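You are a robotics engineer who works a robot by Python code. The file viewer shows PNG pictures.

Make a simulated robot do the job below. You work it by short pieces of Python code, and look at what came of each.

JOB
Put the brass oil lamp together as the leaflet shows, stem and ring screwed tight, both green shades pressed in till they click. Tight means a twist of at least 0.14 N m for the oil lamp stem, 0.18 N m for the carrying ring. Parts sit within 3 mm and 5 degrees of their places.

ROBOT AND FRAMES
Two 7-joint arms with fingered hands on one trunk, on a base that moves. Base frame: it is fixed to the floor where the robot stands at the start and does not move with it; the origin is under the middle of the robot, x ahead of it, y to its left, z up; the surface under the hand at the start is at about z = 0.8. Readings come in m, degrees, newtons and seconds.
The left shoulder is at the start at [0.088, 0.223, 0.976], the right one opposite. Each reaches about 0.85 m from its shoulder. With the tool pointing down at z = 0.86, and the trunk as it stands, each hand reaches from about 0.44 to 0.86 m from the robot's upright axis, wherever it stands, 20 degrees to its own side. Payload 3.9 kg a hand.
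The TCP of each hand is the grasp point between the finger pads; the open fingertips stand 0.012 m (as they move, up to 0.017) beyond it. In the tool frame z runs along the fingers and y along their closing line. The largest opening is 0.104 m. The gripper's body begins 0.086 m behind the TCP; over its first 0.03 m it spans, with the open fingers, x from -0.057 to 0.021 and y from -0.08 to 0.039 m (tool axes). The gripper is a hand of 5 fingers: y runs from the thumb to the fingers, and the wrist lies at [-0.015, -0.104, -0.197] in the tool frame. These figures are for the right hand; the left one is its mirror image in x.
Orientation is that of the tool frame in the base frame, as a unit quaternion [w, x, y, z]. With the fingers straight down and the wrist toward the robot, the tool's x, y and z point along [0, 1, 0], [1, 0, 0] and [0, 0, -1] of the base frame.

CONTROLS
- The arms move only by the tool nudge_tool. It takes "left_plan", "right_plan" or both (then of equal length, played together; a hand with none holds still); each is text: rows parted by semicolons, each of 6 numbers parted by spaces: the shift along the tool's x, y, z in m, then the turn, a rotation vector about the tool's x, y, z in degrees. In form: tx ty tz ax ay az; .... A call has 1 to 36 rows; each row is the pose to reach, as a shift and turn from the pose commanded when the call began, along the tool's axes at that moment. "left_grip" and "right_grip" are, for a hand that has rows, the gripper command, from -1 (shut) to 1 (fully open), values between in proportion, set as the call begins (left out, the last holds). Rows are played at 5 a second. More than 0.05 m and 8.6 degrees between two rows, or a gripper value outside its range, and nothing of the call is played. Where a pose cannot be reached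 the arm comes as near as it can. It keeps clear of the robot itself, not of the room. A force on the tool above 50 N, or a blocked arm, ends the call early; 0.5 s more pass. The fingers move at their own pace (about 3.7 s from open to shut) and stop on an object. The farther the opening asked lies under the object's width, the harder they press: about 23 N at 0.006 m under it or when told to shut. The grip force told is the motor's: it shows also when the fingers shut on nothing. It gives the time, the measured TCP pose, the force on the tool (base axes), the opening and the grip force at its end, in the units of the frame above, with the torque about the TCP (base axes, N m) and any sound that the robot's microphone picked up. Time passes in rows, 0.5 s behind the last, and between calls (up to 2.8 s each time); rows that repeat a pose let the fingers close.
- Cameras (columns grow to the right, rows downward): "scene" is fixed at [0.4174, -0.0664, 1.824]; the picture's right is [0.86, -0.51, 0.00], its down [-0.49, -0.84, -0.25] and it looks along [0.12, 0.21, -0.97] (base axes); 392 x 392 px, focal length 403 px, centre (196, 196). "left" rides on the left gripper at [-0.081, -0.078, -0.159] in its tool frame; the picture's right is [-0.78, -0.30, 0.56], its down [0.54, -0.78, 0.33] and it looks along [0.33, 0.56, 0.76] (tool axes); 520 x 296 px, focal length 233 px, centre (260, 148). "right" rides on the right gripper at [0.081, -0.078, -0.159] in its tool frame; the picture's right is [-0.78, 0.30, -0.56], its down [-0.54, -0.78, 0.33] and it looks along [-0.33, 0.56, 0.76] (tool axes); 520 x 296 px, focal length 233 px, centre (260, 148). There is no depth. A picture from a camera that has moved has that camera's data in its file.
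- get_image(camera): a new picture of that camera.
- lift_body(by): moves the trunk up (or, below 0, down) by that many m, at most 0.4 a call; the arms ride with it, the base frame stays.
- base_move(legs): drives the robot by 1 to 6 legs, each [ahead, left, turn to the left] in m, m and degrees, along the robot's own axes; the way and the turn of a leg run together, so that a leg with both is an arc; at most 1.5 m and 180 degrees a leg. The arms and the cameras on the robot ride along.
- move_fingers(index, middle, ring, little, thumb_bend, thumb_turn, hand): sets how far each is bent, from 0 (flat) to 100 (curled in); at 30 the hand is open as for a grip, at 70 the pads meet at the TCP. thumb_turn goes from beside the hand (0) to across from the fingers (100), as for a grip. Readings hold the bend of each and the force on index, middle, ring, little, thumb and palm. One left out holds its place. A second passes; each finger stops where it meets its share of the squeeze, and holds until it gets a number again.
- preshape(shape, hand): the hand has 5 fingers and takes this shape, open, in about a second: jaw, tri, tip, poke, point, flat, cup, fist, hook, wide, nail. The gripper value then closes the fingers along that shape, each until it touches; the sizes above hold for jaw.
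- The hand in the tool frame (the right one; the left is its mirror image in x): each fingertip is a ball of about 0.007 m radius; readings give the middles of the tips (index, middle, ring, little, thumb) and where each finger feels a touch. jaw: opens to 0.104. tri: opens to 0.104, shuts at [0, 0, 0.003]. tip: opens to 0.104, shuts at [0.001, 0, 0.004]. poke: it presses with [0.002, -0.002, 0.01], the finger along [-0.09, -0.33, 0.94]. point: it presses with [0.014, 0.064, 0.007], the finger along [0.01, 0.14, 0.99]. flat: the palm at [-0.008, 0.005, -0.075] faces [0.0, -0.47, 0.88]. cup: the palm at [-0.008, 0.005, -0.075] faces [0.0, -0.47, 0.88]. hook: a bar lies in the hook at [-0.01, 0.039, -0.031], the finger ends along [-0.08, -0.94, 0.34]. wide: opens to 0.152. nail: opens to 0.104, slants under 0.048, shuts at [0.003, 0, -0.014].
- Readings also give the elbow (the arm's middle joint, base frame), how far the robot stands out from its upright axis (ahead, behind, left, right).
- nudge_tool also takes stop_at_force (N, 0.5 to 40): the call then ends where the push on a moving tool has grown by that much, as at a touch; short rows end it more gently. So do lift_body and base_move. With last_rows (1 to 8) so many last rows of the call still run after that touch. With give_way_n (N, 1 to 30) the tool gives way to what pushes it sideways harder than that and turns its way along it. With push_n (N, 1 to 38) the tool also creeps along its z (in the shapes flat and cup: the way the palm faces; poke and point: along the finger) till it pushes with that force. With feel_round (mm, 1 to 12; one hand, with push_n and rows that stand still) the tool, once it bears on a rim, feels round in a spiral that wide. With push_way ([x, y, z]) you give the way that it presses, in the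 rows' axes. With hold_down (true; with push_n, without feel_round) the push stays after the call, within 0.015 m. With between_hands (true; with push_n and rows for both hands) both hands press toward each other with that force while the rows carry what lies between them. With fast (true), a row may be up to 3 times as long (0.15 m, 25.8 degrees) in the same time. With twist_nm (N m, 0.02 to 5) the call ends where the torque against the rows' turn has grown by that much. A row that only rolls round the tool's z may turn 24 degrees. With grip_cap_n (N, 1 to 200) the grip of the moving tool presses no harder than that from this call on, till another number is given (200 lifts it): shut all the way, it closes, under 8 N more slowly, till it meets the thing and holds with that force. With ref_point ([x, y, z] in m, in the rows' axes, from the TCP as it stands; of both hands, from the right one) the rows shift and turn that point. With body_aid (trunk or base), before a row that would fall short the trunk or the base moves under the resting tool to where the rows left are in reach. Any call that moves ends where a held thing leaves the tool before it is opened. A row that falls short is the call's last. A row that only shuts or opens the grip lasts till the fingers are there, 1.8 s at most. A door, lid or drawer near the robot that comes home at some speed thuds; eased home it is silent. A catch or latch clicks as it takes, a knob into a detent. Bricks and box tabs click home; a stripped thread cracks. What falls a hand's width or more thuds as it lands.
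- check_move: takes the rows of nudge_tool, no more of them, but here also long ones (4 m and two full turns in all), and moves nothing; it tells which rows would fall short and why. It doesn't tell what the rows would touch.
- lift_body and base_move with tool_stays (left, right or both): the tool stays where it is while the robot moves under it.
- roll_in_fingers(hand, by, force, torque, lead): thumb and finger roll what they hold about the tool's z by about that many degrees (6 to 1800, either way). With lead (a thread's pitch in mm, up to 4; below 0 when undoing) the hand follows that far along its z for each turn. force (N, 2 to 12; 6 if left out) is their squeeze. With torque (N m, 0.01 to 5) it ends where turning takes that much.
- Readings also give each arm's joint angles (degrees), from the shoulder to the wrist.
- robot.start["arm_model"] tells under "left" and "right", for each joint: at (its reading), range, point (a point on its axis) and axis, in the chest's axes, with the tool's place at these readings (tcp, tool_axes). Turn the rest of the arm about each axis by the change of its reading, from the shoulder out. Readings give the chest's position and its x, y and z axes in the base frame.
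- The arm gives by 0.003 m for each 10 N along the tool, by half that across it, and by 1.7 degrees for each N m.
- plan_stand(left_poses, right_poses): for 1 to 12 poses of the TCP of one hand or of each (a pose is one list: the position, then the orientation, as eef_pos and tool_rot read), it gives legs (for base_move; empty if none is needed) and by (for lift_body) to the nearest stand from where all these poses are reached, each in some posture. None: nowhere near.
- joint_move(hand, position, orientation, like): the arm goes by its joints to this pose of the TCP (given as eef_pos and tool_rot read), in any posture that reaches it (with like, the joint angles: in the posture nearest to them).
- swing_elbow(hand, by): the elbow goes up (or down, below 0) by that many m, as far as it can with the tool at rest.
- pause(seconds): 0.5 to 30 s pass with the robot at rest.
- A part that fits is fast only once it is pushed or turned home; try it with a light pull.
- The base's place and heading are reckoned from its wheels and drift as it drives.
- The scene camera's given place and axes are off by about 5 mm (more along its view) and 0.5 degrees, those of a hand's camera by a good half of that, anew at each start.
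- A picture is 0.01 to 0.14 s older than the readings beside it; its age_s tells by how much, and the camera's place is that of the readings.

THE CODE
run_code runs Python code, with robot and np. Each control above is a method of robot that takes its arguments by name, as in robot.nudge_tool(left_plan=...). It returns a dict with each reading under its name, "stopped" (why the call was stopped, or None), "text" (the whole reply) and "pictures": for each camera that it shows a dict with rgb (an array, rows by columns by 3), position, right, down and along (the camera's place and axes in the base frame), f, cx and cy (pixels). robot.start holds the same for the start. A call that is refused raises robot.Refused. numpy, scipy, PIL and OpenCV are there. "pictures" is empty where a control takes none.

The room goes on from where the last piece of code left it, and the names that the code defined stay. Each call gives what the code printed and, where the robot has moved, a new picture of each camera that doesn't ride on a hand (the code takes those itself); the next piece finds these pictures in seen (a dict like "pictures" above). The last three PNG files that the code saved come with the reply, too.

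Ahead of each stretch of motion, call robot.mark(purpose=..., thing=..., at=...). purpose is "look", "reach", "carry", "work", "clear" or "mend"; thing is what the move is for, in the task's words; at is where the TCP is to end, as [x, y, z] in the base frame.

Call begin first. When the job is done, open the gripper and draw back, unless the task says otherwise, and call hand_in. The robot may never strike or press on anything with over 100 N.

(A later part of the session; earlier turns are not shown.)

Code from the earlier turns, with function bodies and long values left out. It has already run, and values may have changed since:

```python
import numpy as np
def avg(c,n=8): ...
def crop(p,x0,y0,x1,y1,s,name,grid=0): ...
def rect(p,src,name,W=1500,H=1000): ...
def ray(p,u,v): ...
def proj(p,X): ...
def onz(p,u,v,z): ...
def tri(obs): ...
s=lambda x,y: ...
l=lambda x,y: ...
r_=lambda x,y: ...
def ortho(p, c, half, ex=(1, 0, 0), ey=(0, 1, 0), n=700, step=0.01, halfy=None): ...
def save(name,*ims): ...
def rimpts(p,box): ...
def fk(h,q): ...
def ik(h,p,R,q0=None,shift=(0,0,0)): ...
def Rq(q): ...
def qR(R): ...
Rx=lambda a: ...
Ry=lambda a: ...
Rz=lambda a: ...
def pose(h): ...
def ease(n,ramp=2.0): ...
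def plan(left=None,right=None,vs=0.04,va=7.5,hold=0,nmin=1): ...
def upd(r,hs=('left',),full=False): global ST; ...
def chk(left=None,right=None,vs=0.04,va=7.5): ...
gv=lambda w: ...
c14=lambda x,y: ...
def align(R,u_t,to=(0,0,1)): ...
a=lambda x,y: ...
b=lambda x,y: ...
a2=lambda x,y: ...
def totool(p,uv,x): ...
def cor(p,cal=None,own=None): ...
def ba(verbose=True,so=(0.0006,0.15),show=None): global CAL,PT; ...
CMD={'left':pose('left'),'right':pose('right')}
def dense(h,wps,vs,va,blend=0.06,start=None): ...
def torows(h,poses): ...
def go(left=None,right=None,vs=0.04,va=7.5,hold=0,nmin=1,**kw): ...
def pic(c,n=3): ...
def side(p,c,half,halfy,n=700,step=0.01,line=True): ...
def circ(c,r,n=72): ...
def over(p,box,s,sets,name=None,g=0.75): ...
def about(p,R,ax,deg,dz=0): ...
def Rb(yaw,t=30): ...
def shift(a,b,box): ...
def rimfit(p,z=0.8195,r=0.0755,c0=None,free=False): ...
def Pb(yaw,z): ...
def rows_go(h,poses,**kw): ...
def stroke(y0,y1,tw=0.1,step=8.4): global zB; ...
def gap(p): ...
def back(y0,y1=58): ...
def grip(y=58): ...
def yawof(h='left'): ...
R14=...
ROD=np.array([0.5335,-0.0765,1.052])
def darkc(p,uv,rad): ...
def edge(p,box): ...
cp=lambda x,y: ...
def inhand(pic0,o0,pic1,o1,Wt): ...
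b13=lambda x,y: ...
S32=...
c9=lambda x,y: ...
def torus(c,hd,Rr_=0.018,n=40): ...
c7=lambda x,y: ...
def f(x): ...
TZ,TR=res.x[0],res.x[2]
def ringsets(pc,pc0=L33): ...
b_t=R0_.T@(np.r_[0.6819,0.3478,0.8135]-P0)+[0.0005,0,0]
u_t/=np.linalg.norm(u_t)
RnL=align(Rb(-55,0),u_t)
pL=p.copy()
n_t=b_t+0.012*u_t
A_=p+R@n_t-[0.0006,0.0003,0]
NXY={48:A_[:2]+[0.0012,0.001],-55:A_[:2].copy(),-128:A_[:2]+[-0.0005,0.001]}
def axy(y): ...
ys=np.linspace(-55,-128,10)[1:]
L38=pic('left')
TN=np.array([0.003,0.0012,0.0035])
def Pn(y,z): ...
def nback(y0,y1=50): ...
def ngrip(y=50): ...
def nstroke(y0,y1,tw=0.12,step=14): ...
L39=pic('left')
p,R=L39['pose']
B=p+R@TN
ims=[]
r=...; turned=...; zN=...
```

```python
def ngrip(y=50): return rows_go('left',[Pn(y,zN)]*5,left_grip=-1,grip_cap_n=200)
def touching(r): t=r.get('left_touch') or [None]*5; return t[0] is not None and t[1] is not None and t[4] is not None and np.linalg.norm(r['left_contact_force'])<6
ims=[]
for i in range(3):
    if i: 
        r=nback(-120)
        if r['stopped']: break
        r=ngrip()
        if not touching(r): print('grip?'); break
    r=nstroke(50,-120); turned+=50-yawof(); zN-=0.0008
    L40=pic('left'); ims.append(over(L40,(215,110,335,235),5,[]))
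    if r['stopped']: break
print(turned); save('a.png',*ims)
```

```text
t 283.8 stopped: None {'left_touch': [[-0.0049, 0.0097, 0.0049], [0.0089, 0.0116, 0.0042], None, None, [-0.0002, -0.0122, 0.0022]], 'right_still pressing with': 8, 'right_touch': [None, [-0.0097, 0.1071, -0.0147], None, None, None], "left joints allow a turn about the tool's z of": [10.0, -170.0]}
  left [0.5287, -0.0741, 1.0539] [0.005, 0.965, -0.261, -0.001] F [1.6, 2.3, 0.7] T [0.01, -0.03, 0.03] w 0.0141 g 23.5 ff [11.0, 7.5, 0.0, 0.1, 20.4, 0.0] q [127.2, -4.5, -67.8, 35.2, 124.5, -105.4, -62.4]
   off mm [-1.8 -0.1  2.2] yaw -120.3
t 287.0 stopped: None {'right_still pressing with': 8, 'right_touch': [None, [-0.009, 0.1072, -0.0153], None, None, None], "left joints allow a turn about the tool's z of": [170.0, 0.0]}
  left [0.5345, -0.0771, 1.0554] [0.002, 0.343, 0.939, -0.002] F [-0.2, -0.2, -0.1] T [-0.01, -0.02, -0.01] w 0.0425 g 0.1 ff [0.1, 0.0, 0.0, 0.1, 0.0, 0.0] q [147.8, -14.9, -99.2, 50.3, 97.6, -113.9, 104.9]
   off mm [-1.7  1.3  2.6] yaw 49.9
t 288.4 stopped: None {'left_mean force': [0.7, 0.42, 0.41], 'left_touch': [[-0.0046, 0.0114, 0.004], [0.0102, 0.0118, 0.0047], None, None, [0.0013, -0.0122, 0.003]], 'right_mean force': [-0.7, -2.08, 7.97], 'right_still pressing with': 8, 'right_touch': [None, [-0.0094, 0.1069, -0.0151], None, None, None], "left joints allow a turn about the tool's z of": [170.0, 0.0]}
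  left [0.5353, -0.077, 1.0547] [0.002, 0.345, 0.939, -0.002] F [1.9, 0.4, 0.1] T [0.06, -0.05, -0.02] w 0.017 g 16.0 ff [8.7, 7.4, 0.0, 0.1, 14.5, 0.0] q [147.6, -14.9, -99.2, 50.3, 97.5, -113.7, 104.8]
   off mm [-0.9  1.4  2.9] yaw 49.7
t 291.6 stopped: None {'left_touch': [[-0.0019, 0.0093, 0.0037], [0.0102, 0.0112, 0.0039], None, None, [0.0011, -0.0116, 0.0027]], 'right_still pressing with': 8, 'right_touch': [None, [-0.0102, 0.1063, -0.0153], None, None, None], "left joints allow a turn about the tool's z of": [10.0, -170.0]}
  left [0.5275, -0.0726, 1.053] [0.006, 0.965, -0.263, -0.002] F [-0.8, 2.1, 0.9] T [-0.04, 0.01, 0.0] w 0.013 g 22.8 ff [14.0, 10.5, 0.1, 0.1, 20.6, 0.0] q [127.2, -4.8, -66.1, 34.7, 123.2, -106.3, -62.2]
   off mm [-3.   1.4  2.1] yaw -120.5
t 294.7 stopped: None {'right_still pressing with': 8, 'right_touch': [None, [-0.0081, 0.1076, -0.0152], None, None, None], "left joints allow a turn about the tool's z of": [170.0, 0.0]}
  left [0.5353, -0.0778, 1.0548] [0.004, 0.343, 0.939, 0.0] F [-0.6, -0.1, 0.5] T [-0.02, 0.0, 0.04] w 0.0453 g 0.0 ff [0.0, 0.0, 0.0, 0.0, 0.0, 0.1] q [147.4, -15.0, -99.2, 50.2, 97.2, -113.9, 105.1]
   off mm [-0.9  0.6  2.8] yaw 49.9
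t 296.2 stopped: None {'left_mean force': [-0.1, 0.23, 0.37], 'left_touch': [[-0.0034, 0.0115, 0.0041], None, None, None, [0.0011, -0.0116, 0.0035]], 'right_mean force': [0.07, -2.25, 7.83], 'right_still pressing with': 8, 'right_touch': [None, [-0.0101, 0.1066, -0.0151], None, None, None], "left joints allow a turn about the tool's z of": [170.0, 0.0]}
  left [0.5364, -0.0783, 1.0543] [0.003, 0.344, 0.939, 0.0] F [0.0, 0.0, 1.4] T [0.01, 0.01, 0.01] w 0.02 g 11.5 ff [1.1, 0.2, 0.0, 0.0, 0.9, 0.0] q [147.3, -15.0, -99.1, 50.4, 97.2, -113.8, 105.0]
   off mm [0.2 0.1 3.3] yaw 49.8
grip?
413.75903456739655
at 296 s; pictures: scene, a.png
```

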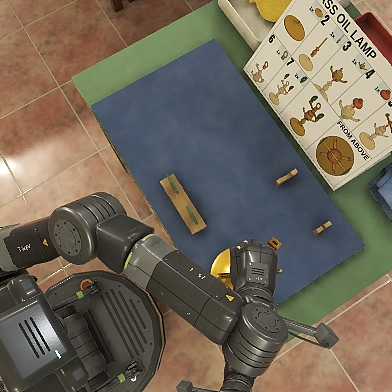

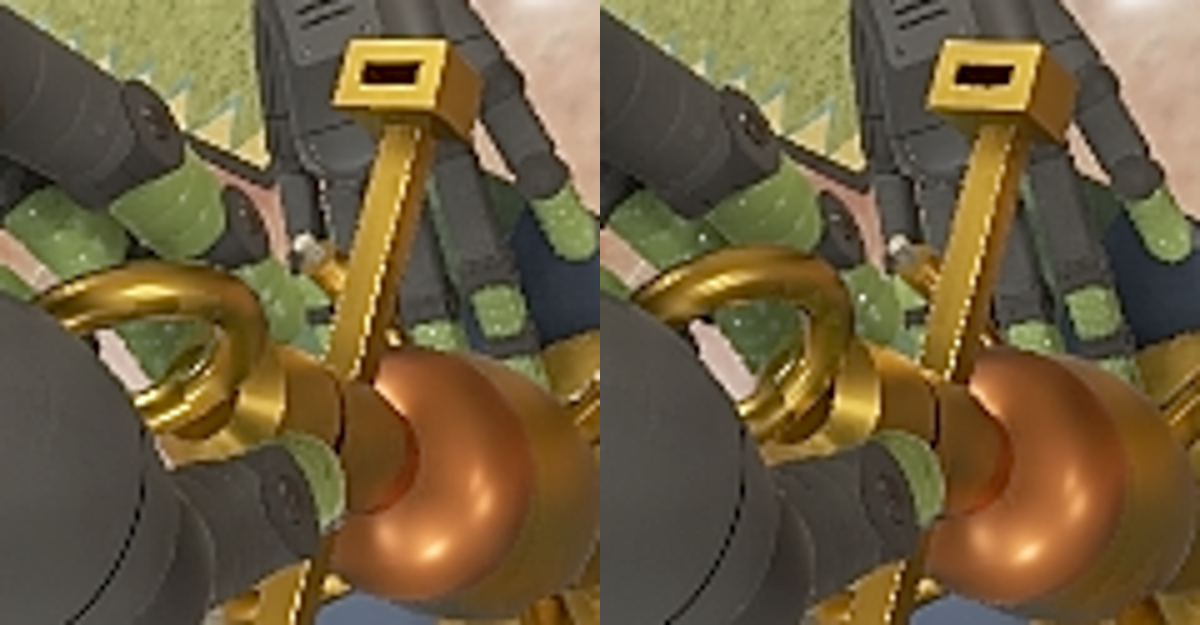

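```python
L41=pic('left')
def loops(pc,rels,zc):
    p,R=pc['pose']; B=p+R@TN; yw=np.degrees(np.arctan2(R[1,1],R[0,1]))
    return [torus(np.r_[B[:2],zc],yw+90+rel,TR,80) for rel in rels]
save('a.png',over(L38,(210,140,300,225),7,loops(L38,(0,20,40,60),1.0863)),over(L40,(210,140,300,225),7,loops(L40,(0,20,40,60),1.085)),over(L41,(210,140,300,225),7,loops(L41,(0,20,40,60),1.085)))
```

```text
at 296 s; pictures: a.png
```

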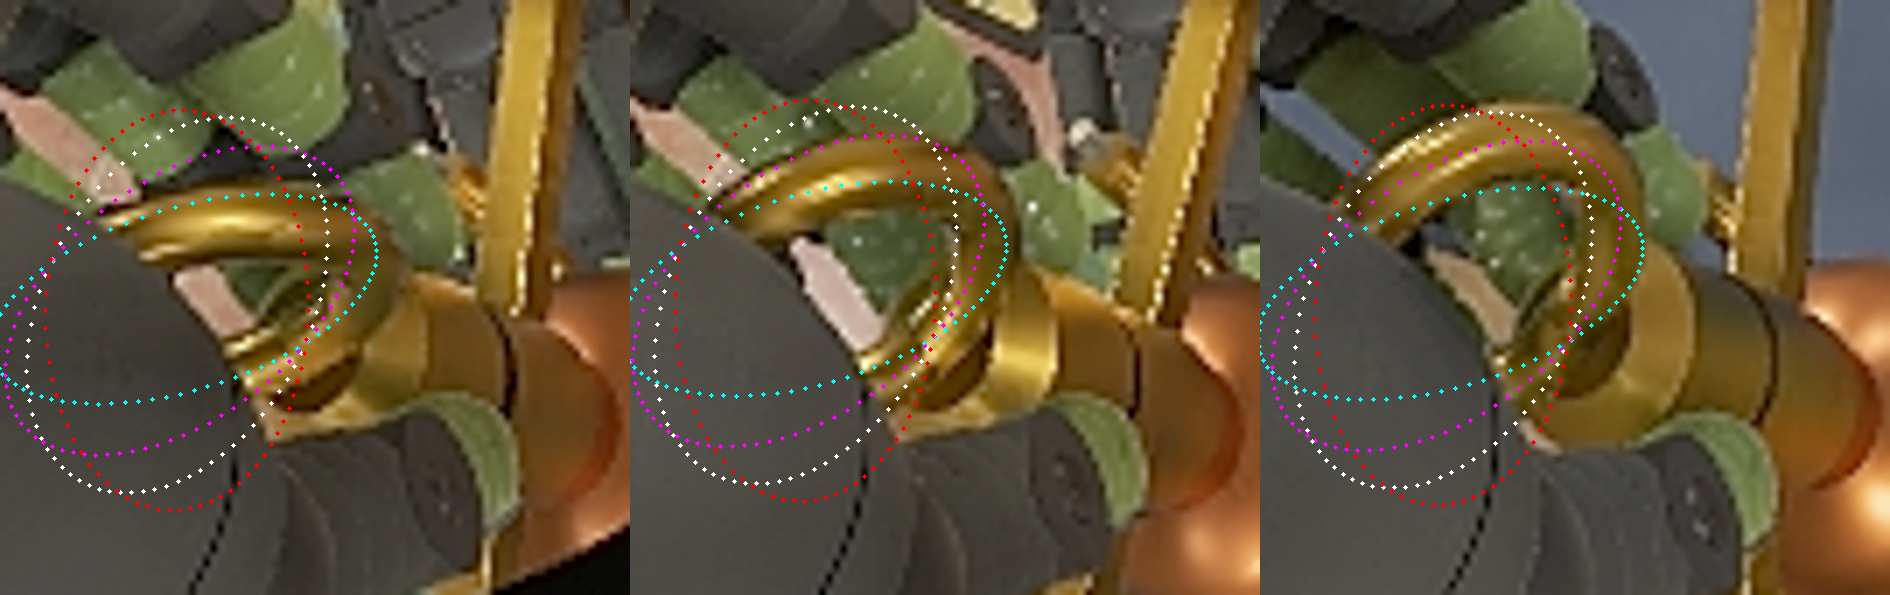

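```python
def touching(r): t=r.get('left_touch') or [None]*5; return (t[0] is not None or t[1] is not None) and t[4] is not None and np.linalg.norm(r['left_contact_force'])<6
ims=[]
for i,st in enumerate((12,10,10)):
    if i: 
        r=nback(-122)
        if r['stopped']: break
        r=ngrip()
        if not touching(r): print('grip?'); break
    r=nstroke(50,-122,tw=0.11,step=st); turned+=50-yawof(); zN-=0.0007
    L40=pic('left'); ims.append(over(L40,(215,110,335,235),5,loops(L40,(0,20,40,60),1.084)))
    if r['stopped']: break
print(turned); save('a.png',*ims)
```

```text
t 299.8 stopped: None {'left_touch': [[-0.0027, 0.0124, 0.0032], [0.0101, 0.0143, 0.0038], None, None, [-0.0002, -0.0098, 0.002]], 'right_still pressing with': 8, 'right_touch': [None, [-0.0098, 0.1069, -0.0165], None, None, None], "left joints allow a turn about the tool's z of": [0.0, -170.0]}
  left [0.5302, -0.0714, 1.0521] [0.005, 0.961, -0.275, 0.004] F [-0.7, 4.6, 0.8] T [-0.02, 0.03, 0.04] w 0.0177 g 22.7 ff [11.0, 9.0, 0.0, 0.0, 18.9, 0.0] q [128.0, -5.0, -67.6, 34.0, 124.5, -106.6, -64.3]
   off mm [-0.3  2.5  2. ] yaw -121.9
t 302.8 stopped: None {'right_still pressing with': 8, 'right_touch': [None, [-0.0097, 0.1058, -0.0141], None, None, None], "left joints allow a turn about the tool's z of": [170.0, 0.0]}
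  left [0.5337, -0.0775, 1.0553] [0.003, 0.343, 0.939, -0.003] F [-1.0, -0.4, -0.6] T [0.0, 0.01, -0.01] w 0.0438 g 0.0 ff [0.1, 0.1, 0.0, 0.0, 0.0, 0.0] q [148.7, -15.0, -100.8, 50.3, 99.4, -113.0, 104.8]
   off mm [-2.5  0.9  4. ] yaw 49.9
t 304.4 stopped: None {'left_mean force': [0.5, 0.59, 0.15], 'left_touch': [[-0.0026, 0.0122, 0.0044], [0.0079, 0.0129, 0.004], None, None, [0.0004, -0.0113, 0.0033]], 'right_mean force': [0.33, -2.07, 7.66], 'right_still pressing with': 8, 'right_touch': [None, [-0.0093, 0.1081, -0.015], None, None, None], "left joints allow a turn about the tool's z of": [170.0, 0.0]}
  left [0.5346, -0.0787, 1.0529] [0.003, 0.345, 0.939, -0.002] F [1.5, 1.1, -0.5] T [-0.01, -0.01, 0.01] w 0.0185 g 16.1 ff [3.7, 3.1, 0.0, 0.1, 5.0, 0.0] q [148.6, -15.1, -100.8, 50.3, 99.3, -112.9, 104.6]
   off mm [-1.6 -0.3  2.6] yaw 49.7
t 308.5 stopped: None {'left_touch': [[-0.0022, 0.0108, 0.0045], [0.0101, 0.0123, 0.0043], None, None, [0.0006, -0.0125, 0.0023]], 'right_still pressing with': 8, 'right_touch': [[0.0119, 0.0978, -0.0178], [-0.0096, 0.1066, -0.015], None, None, None], "left joints allow a turn about the tool's z of": [0.0, -170.0]}
  left [0.5302, -0.0723, 1.0529] [0.004, 0.96, -0.278, 0.004] F [1.0, 2.5, 0.4] T [0.01, 0.0, 0.04] w 0.0138 g 22.3 ff [10.7, 9.7, 0.1, 0.1, 22.7, 0.1] q [128.1, -5.0, -69.3, 33.8, 126.1, -106.3, -65.1]
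   off mm [-0.3  1.6  3.5] yaw -122.3
t 311.6 stopped: None {'right_still pressing with': 8, 'right_touch': [[0.0116, 0.0981, -0.02], [-0.0101, 0.1077, -0.0165], None, None, None], "left joints allow a turn about the tool's z of": [170.0, 0.0]}
  left [0.5353, -0.078, 1.053] [0.003, 0.343, 0.939, 0.0] F [0.1, -1.3, -0.8] T [-0.02, 0.03, 0.07] w 0.0438 g 0.0 ff [0.0, 0.0, 0.0, 0.1, 0.0, 0.1] q [148.9, -15.1, -101.7, 50.6, 100.1, -112.5, 105.0]
   off mm [-0.9  0.4  2.4] yaw 49.9
t 313.2 stopped: None {'left_mean force': [0.98, 0.66, 0.21], 'left_touch': [[-0.0032, 0.01, 0.0035], [0.0101, 0.0126, 0.0032], None, None, [0.0005, -0.0117, 0.0028]], 'right_mean force': [-0.06, -2.43, 8.22], 'right_still pressing with': 8, 'right_touch': [[0.0127, 0.0973, -0.0179], [-0.0099, 0.1071, -0.0157], None, None, None], "left joints allow a turn about the tool's z of": [170.0, 0.0]}
  left [0.5347, -0.0779, 1.0516] [0.001, 0.344, 0.939, -0.001] F [1.4, 0.4, 0.5] T [0.03, -0.04, 0.01] w 0.017 g 23.6 ff [9.5, 5.5, 0.0, 0.0, 12.8, 0.0] q [148.7, -15.1, -101.7, 50.6, 100.0, -112.4, 104.7]
   off mm [-1.5  0.5  2. ] yaw 49.8
t 317.4 stopped: None {'left_touch': [[-0.0039, 0.0084, 0.0037], [0.0092, 0.0108, 0.0038], None, None, [0.0007, -0.0127, 0.0036]], 'right_still pressing with': 8, 'right_touch': [None, [-0.01, 0.1062, -0.0147], None, None, None], "left joints allow a turn about the tool's z of": [10.0, -170.0]}
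  left [0.5279, -0.0715, 1.0518] [0.004, 0.96, -0.28, -0.001] F [-1.5, 3.8, -0.3] T [0.06, -0.01, 0.05] w 0.0134 g 23.0 ff [13.0, 8.3, 0.0, 0.0, 20.5, 0.0] q [127.6, -5.4, -67.9, 33.4, 124.8, -107.0, -64.7]
   off mm [-2.6  2.4  3.1] yaw -122.5
930.521594208543
at 317 s; pictures: scene, a.png
```

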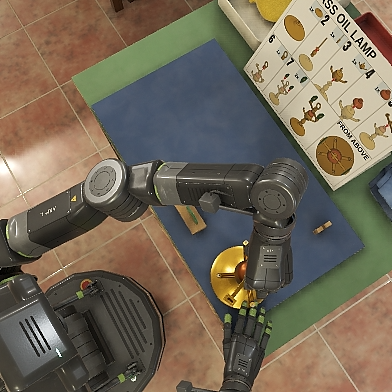

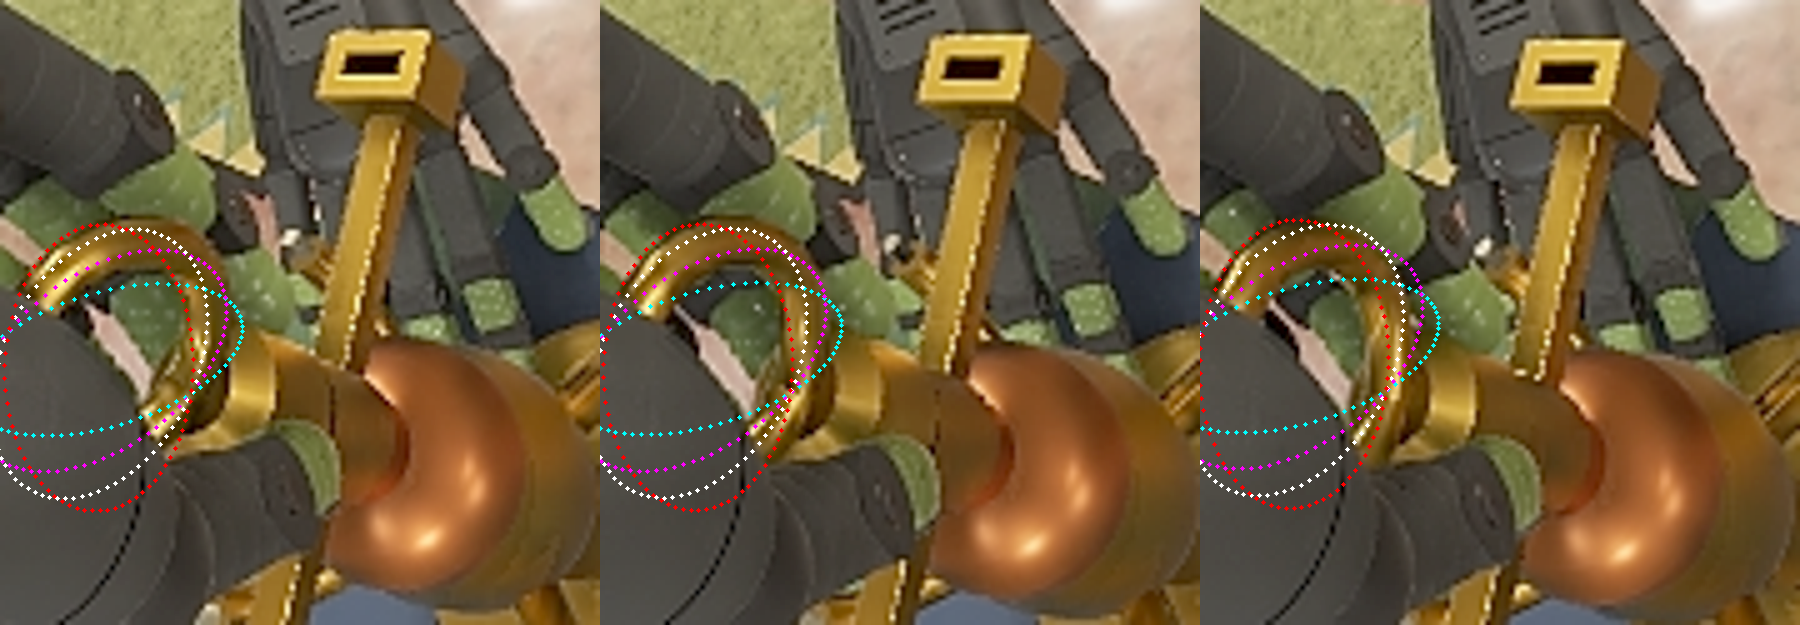

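```python
NXY[-128]=NXY[-128]+[0,0.001]
r=nback(-122)
if not r['stopped']:
    r=ngrip()
    if touching(r):
        r=nstroke(50,-122,tw=0.12,step=6); turned+=50-yawof()
L42=pic('left'); S42=pic('scene',6); print(turned)
over(L42,(205,100,400,280),6,loops(L42,(0,20,40,60),1.083),'a.png')
save('b.png',ortho(S42,np.r_[0.532,-0.078,1.032],0.09,n=700))
```

```text
t 320.6 stopped: None {'right_still pressing with': 8, 'right_touch': [None, [-0.0106, 0.1069, -0.0152], None, None, None], "left joints allow a turn about the tool's z of": [170.0, 0.0]}
  left [0.5348, -0.0787, 1.0524] [0.003, 0.343, 0.939, -0.001] F [0.2, -0.5, 0.4] T [0.0, 0.0, 0.02] w 0.0451 g 0.0 ff [0.0, 0.0, 0.1, 0.1, 0.0, 0.1] q [147.3, -14.9, -98.9, 50.7, 97.1, -114.0, 105.4]
   off mm [-1.4 -0.3  2.5] yaw 49.9
t 322.1 stopped: None {'left_mean force': [0.02, 0.39, 0.23], 'left_touch': [[-0.002, 0.0123, 0.0036], [0.0077, 0.0143, 0.0041], None, None, [0.0005, -0.0105, 0.0037]], 'right_mean force': [0.06, -2.1, 8.49], 'right_still pressing with': 8, 'right_touch': [None, [-0.0091, 0.1073, -0.0151], None, None, None], "left joints allow a turn about the tool's z of": [170.0, 0.0]}
  left [0.5342, -0.0792, 1.0518] [0.002, 0.344, 0.939, 0.0] F [-0.4, 0.4, 1.0] T [0.0, 0.01, 0.02] w 0.0212 g 16.7 ff [0.7, 0.5, 0.1, 0.0, 0.8, 0.0] q [147.2, -15.0, -98.9, 50.4, 96.9, -113.9, 105.1]
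   off mm [-2.  -0.8  2.9] yaw 49.8
t 328.5 stopped: None {'left_touch': [[-0.0021, 0.0114, 0.003], [0.0104, 0.0131, 0.0033], None, None, [-0.0004, -0.0117, 0.0017]], 'right_still pressing with': 8, 'right_touch': [[0.0135, 0.098, -0.0195], [-0.0102, 0.1076, -0.0163], None, None, None], "left joints allow a turn about the tool's z of": [10.0, -170.0]}
  left [0.5298, -0.0706, 1.0505] [0.004, 0.961, -0.278, 0.002] F [-1.1, 3.6, 0.1] T [0.03, -0.03, 0.02] w 0.0175 g 22.9 ff [11.2, 7.5, 0.0, 0.2, 21.1, 0.1] q [127.7, -4.9, -68.5, 34.1, 125.3, -106.5, -64.7]
   off mm [-0.7  2.3  2.5] yaw -122.3
1102.7911447069455
at 328 s; pictures: scene, a.png, b.png
```

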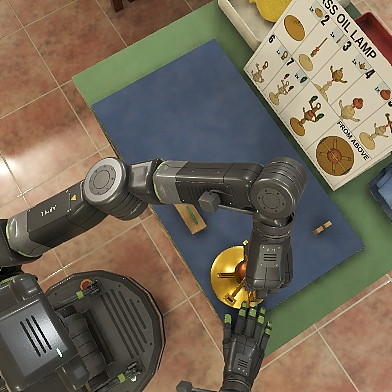

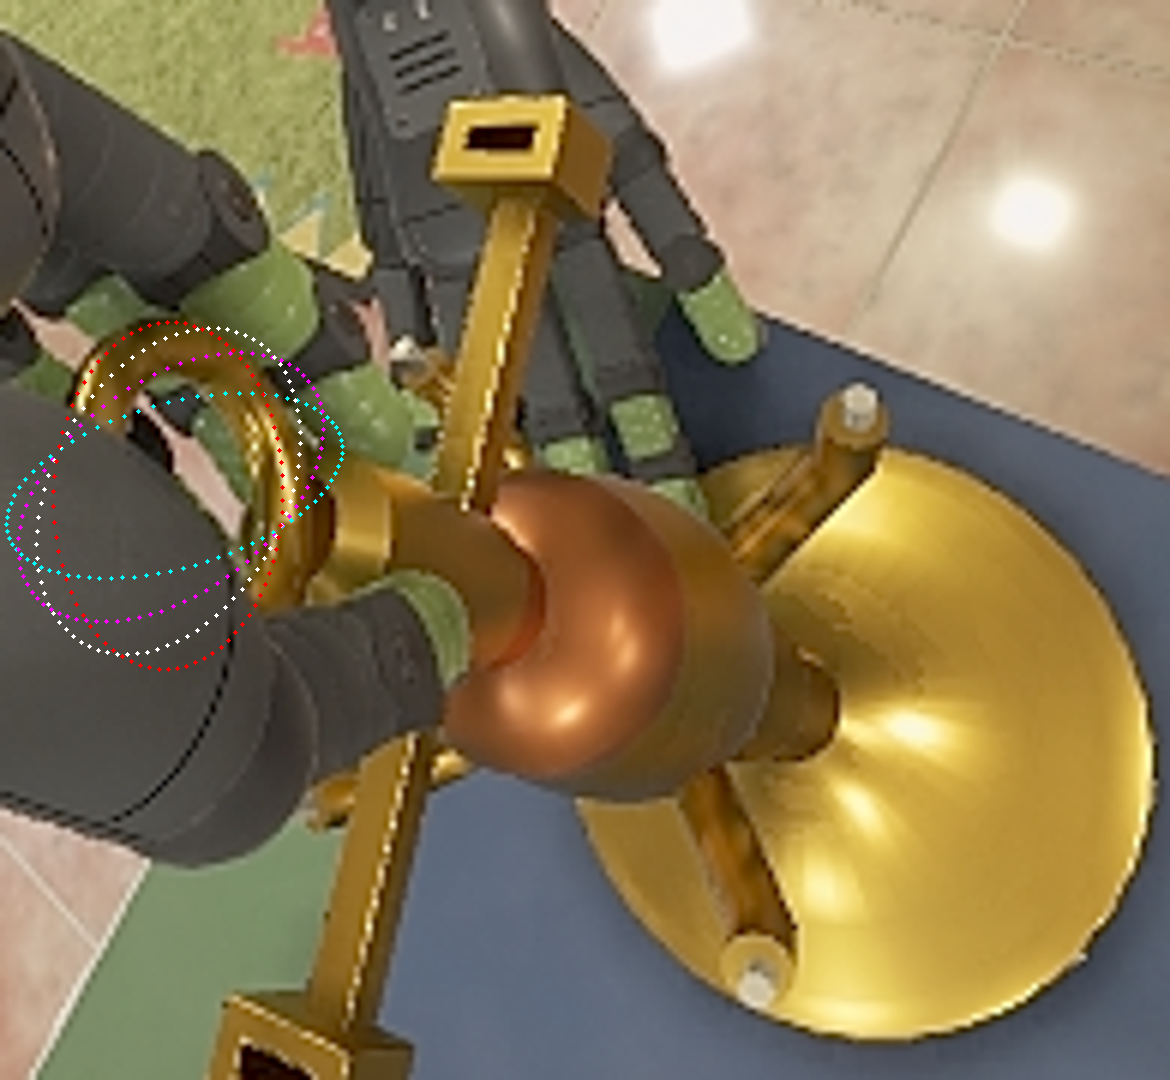

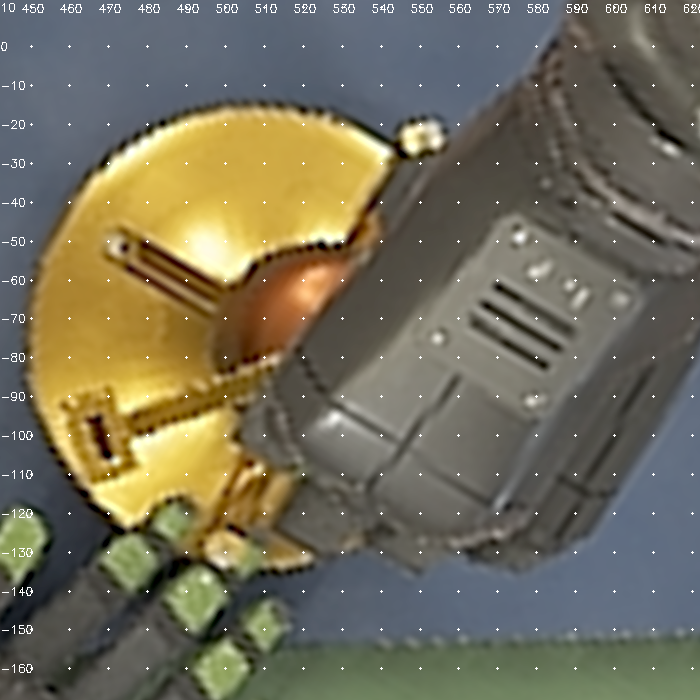

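```python
zN-=0.0005
r=nback(-122,-22)
if not r['stopped']:
    r=ngrip(-22)
    if touching(r):
        r=nstroke(-22,-122,tw=0.12,step=4); turned+=-22-yawof()
L43=pic('left'); S43=pic('scene',6); print(turned)
over(L43,(205,100,400,280),6,loops(L43,(0,-20,-40,-60),1.083),'a.png')
```

```text
t 331.0 stopped: None {'right_still pressing with': 8, 'right_touch': [None, [-0.0084, 0.1068, -0.0152], None, None, None], "left joints allow a turn about the tool's z of": [100.0, -70.0]}
  left [0.5306, -0.0788, 1.0521] [0.0, 0.83, 0.558, -0.002] F [0.3, 0.3, -0.2] T [-0.01, -0.01, 0.01] w 0.0438 g 0.0 ff [0.0, 0.1, 0.1, 0.1, 0.0, 0.0] q [149.1, 9.0, -97.4, 80.3, 103.7, -72.9, 51.7]
   off mm [-0.6  1.   2.7] yaw -22.2
t 332.5 stopped: None {'left_mean force': [0.15, -0.29, 0.34], 'left_touch': [[-0.0031, 0.0111, 0.0039], [0.0085, 0.0135, 0.0044], None, None, [0.0015, -0.011, 0.0029]], 'right_mean force': [-0.07, -1.48, 8.48], 'right_still pressing with': 8, 'right_touch': [None, [-0.0086, 0.1068, -0.0153], None, None, None], "left joints allow a turn about the tool's z of": [100.0, -70.0]}
  left [0.5306, -0.0779, 1.0506] [-0.001, 0.83, 0.558, -0.001] F [-1.0, 0.2, 0.8] T [0.01, 0.0, -0.02] w 0.0194 g 13.3 ff [4.0, 4.5, 0.0, 0.1, 8.8, 0.0] q [149.0, 9.0, -97.4, 80.4, 103.6, -72.9, 51.7]
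   off mm [-0.6  1.9  2.2] yaw -22.2
t 339.2 stopped: stopped in row 18 (left hand): the torque grew by the amount asked; the commanded pose is now the measured one {'left_touch': [[-0.002, 0.0095, 0.0038], [0.01, 0.0143, 0.0041], None, None, [0.0016, -0.0097, 0.0022]], 'right_still pressing with': 8, 'right_touch': [None, [-0.009, 0.1063, -0.0146], None, None, None], "left joints allow a turn about the tool's z of": [40.0, -140.0], 'stopped in row 18 (left hand)': 'the torque grew by the amount asked; the commanded pose is now the measured one'}
  left [0.5268, -0.0737, 1.0498] [0.001, 1.0, -0.007, 0.0] F [-2.6, 2.8, -0.2] T [0.01, 0.03, 0.11] w 0.0158 g 22.9 ff [6.9, 12.2, 0.0, 0.0, 21.7, 0.0] q [130.1, 8.7, -76.6, 61.1, 123.3, -83.4, -28.9]
   off mm [-3.7 -0.8  2. ] yaw -90.8
1171.593273320942
at 339 s; pictures: scene, a.png
```

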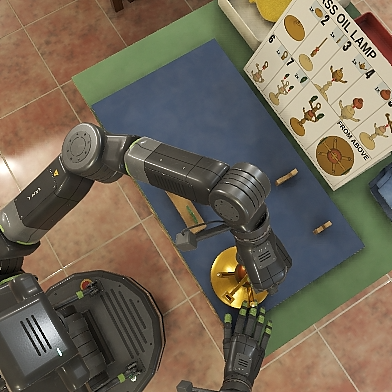

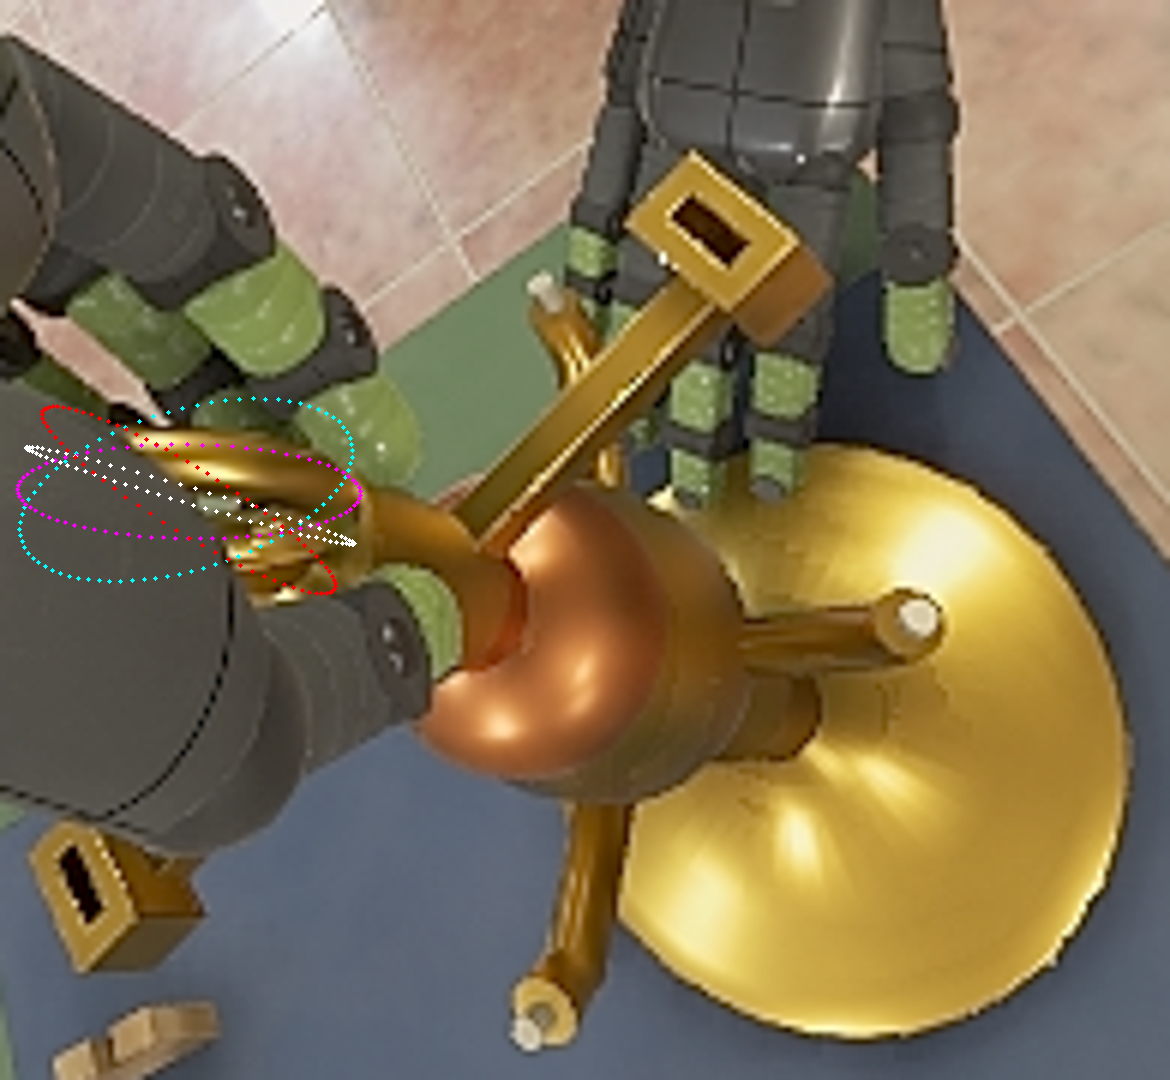

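```python
def barhead(pc,hd0,c0=(0.533,-0.077)):
    o=[]
    for sg in (1,-1):
        X=np.r_[np.array(c0)+sg*0.0705*np.array([np.cos(np.radians(hd0)),np.sin(np.radians(hd0))]),1.0322]
        uv=proj(cor(pc),X); o.append(onz(cor(pc),*darkc(pc,uv,9 if pc['cam']!='scene' else 5),1.0322))
    d=o[0]-o[1]; return np.degrees(np.arctan2(d[1],d[0])),np.linalg.norm(d),o
a_=onz(cor(L43),205+712/6,100+228/6,1.0322);b_=onz(cor(L43),205+82/6,100+883/6,1.0322); d=b_-a_; print(np.degrees(np.arctan2(d[1],d[0])),np.linalg.norm(d),(a_+b_)/2)
p,R=CMD['left']; ax=p+R@[0.0035,0.001,0.0035]
robot.mark(purpose='work',thing='carrying ring',at=p.tolist())
r=rows_go('left',[about(p,R,ax,-d) for d in np.arange(1.5,30,1.5)],twist_nm=0.15); print(r['right_torque'],r['right_contact_force'],r['left_fingertips'])
L44=pic('left'); S44=pic('scene',6)
over(L44,(205,100,400,280),6,loops(L44,(0,-20,-40,20),1.083),'a.png')
```

```text
15.499589826168762 0.14226842577481977 [ 0.533  -0.0761  1.0322]
t 343.9 stopped: None {'left_touch': [[-0.0023, 0.0072, 0.0024], [0.0093, 0.0139, 0.0038], None, None, [0.0023, -0.009, 0.0032]], 'right_still pressing with': 8, 'right_touch': [None, [-0.0104, 0.1073, -0.0153], None, None, None], "left joints allow a turn about the tool's z of": [10.0, -170.0]}
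  left [0.5281, -0.0695, 1.0508] [0.0, 0.968, -0.252, 0.0] F [-4.9, 5.7, 0.0] T [0.01, 0.03, 0.03] w 0.0151 g 23.1 ff [4.6, 11.4, 0.1, 0.1, 21.3, 0.1] q [129.7, -2.4, -75.1, 37.8, 131.2, -102.6, -61.8]
   off mm [0.4 2.7 1. ] yaw -119.2
[0.59, -0.73, -0.21] [-1.4, -2.5, 7.5] [[-0.006, 0.0101, 0.0017], [0.0097, 0.0184, 0.0028], [0.0278, 0.0111, 0.0002], [0.0424, 0.0127, -0.0121], [-0.0009, -0.013, 0.0023]]
at 344 s; pictures: scene, a.png
```

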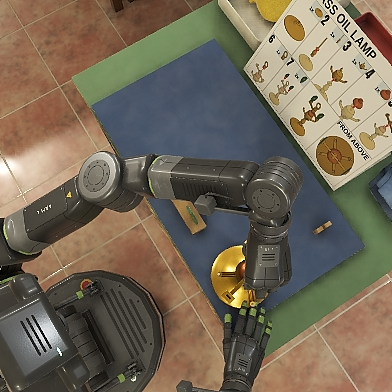

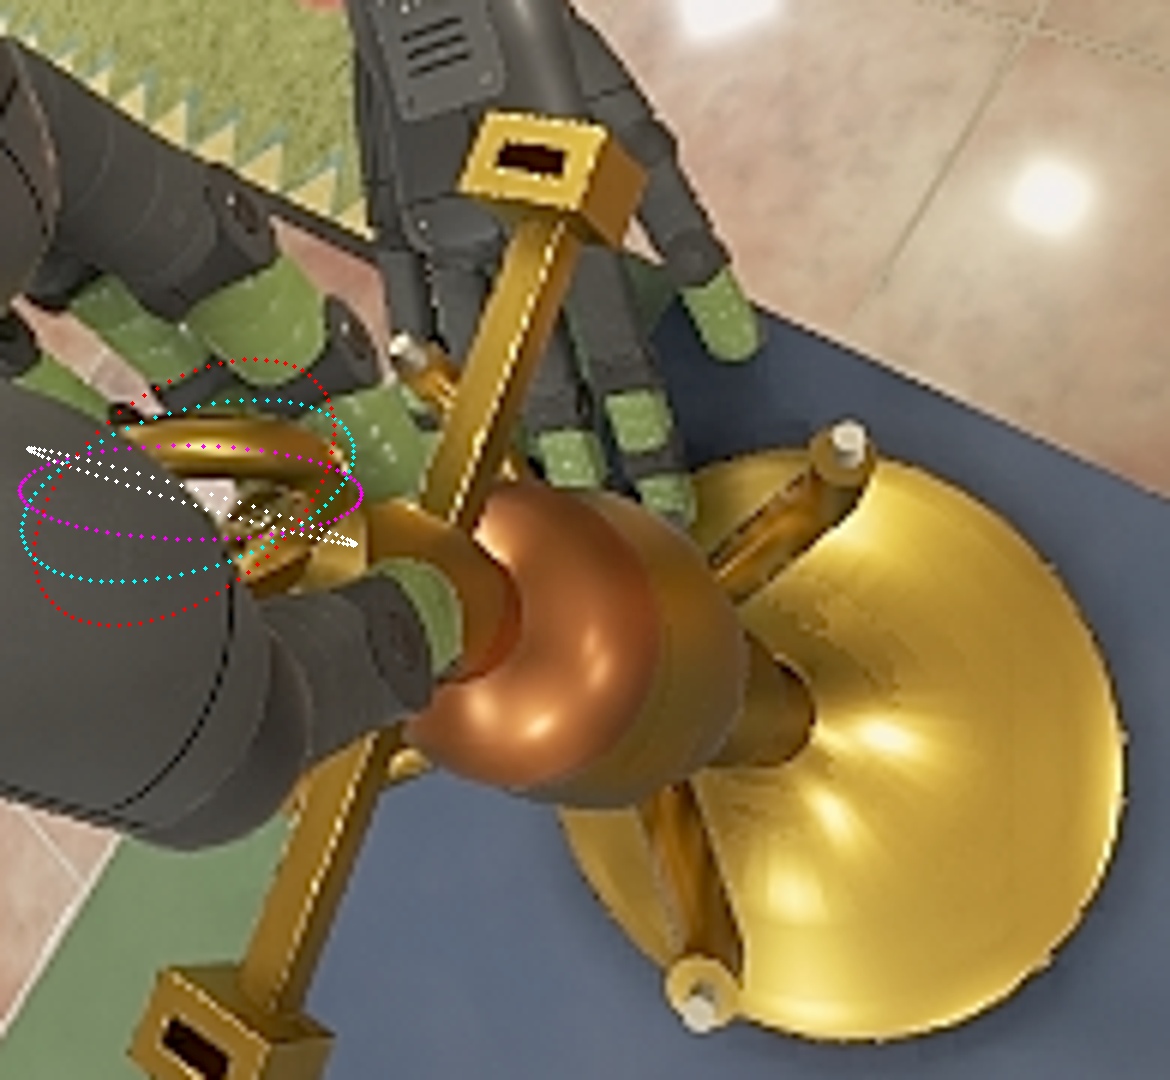

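```python
def hd2(pc,uv1,uv2,z):
    a_=onz(cor(pc),*uv1,z);b_=onz(cor(pc),*uv2,z); d=b_-a_; return round(float(np.degrees(np.arctan2(d[1],d[0]))),1),round(float(np.linalg.norm(d)),4),(a_+b_)/2
c6=lambda x,y:(205+x/6,100+y/6)
print('L42 bar',hd2(L42,c6(503,137),c6(275,1066),1.0322),'wicks',hd2(L42,c6(860,402),c6(757,990),0.984),rimfit(L42,c0=ROD[:2]))
print('L43 bar',hd2(L43,c6(712,228),c6(82,883),1.0322),'wicks',hd2(L43,c6(918,617),c6(528,1032),0.984),rimfit(L43,c0=ROD[:2]))
print('L44 bar',hd2(L44,c6(531,157),c6(196,1049),1.0322),'wicks',hd2(L44,c6(850,438),c6(700,1015),0.984),rimfit(L44,c0=ROD[:2]))
for p_ in (S32,S42,S43,S44): print(rimfit(p_,c0=ROD[:2]))
save('b.png',*[ortho(p_,np.r_[0.51,-0.078,1.032],0.07,n=500) for p_ in (S42,S43,S44)])
R44=pic('right'); save('a.png',over(R14,(200,0,350,120),5,[]),over(R44,(200,0,350,120),5,[]))
```

```text
L42 bar (19.3, 0.14, array([ 0.5323, -0.0748,  1.0322])) wicks (19.2, 0.0904, array([ 0.5169, -0.0301,  0.984 ])) (array([ 0.5322, -0.0732,  0.0754]), 84, np.float64(0.0003728826993126765))
L43 bar (15.5, 0.1423, array([ 0.533 , -0.0761,  1.0322])) wicks (18.7, 0.091, array([ 0.5165, -0.0316,  0.984 ])) (array([ 0.5318, -0.0752,  0.0767]), 64, np.float64(0.0009430565291304027))
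L44 bar (14.2, 0.1426, array([ 0.5347, -0.0758,  1.0322])) wicks (17.8, 0.0917, array([ 0.5195, -0.03  ,  0.984 ])) (array([ 0.5339, -0.0736,  0.076 ]), 85, np.float64(0.0009259025752874166))
(array([ 0.5318, -0.0778,  0.0761]), 88, np.float64(0.0007062005297244682))
(array([ 0.534 , -0.0787,  0.0776]), 52, np.float64(0.0005364682605400933))
(array([ 0.5336, -0.0779,  0.0768]), 54, np.float64(0.0005664459841579346))
(array([ 0.5356, -0.0783,  0.0774]), 49, np.float64(0.0005244781937843498))
at 344 s; pictures: b.png, a.png
```

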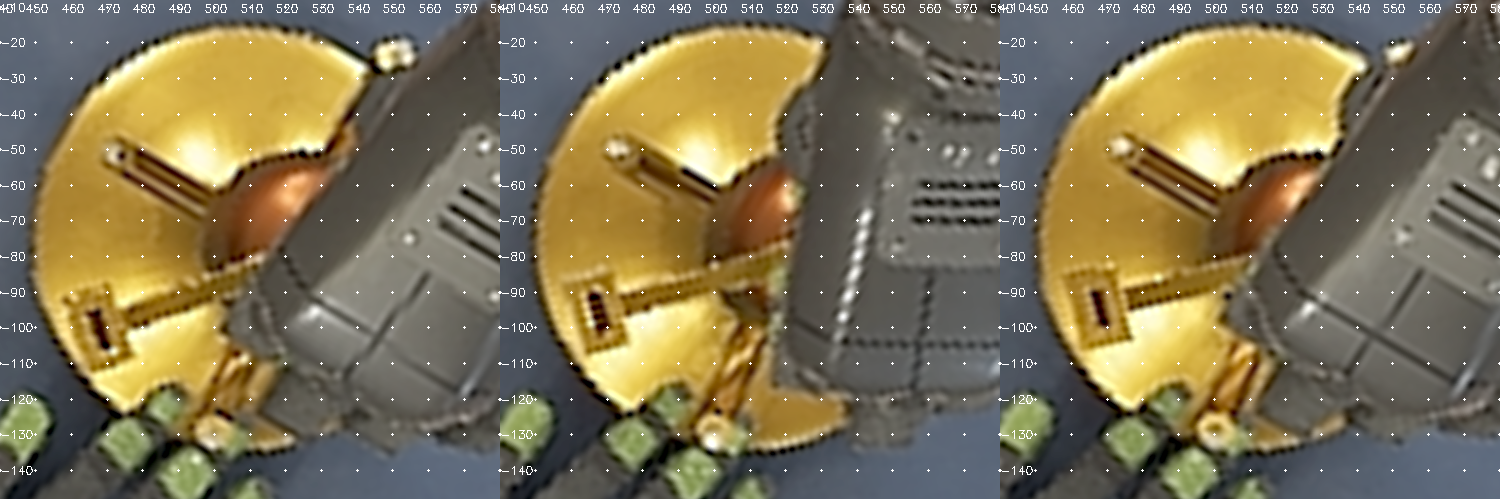

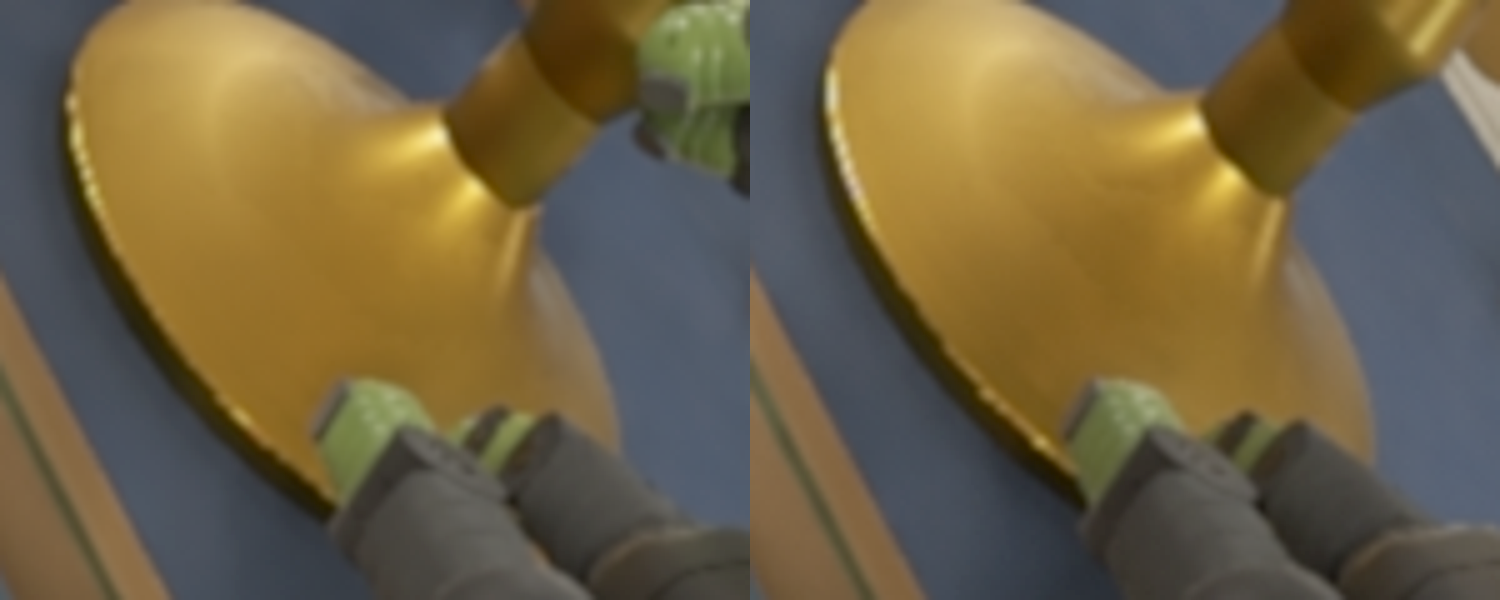

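```python
p,R=CMD['left']; CMD['left']=(p+[0.0018,-0.001,-0.002],R)
zN+=0.0008
robot.mark(purpose='work',thing='carrying ring',at=Pn(25,zN)[0].tolist())
r=nback(-119,25)
L45=pic('left'); p,R=L45['pose']; B=p+R@TN; bh=barhead(L45,15,B[:2]); print('left',B,rimfit(L45,c0=ROD[:2]),bh,(bh[2][0]+bh[2][1])/2)
over(L45,(200,100,400,296),7,loops(L45,(0,20,40),1.083)+[circ(np.r_[B[:2],1.037],0.013),circ(np.r_[B[:2],1.054],0.0125)],'a.png')
```

```text
t 346.5 stopped: None {'right_still pressing with': 8, 'right_touch': [None, [-0.0105, 0.1069, -0.0158], None, None, None], "left joints allow a turn about the tool's z of": [150.0, -20.0]}
  left [0.5331, -0.0786, 1.053] [0.002, 0.537, 0.843, 0.0] F [-0.1, 0.0, -0.3] T [0.0, -0.03, 0.02] w 0.0451 g 0.0 ff [0.0, 0.0, 0.0, 0.0, 0.0, 0.0] q [148.4, -5.1, -95.5, 66.5, 95.1, -101.2, 91.3]
   off mm [-1.4  0.8  2.8] yaw 25.0
left [ 0.5319 -0.0738  1.0491] (array([ 0.536 , -0.074 ,  0.0757]), 56, np.float64(0.0008225598969678291)) (np.float64(13.230934183491469), np.float64(0.13383911247780542), [array([ 0.5992, -0.0602,  1.0322]), array([ 0.4689, -0.0908,  1.0322])]) [ 0.5341 -0.0755  1.0322]
at 347 s; pictures: scene, a.png
```

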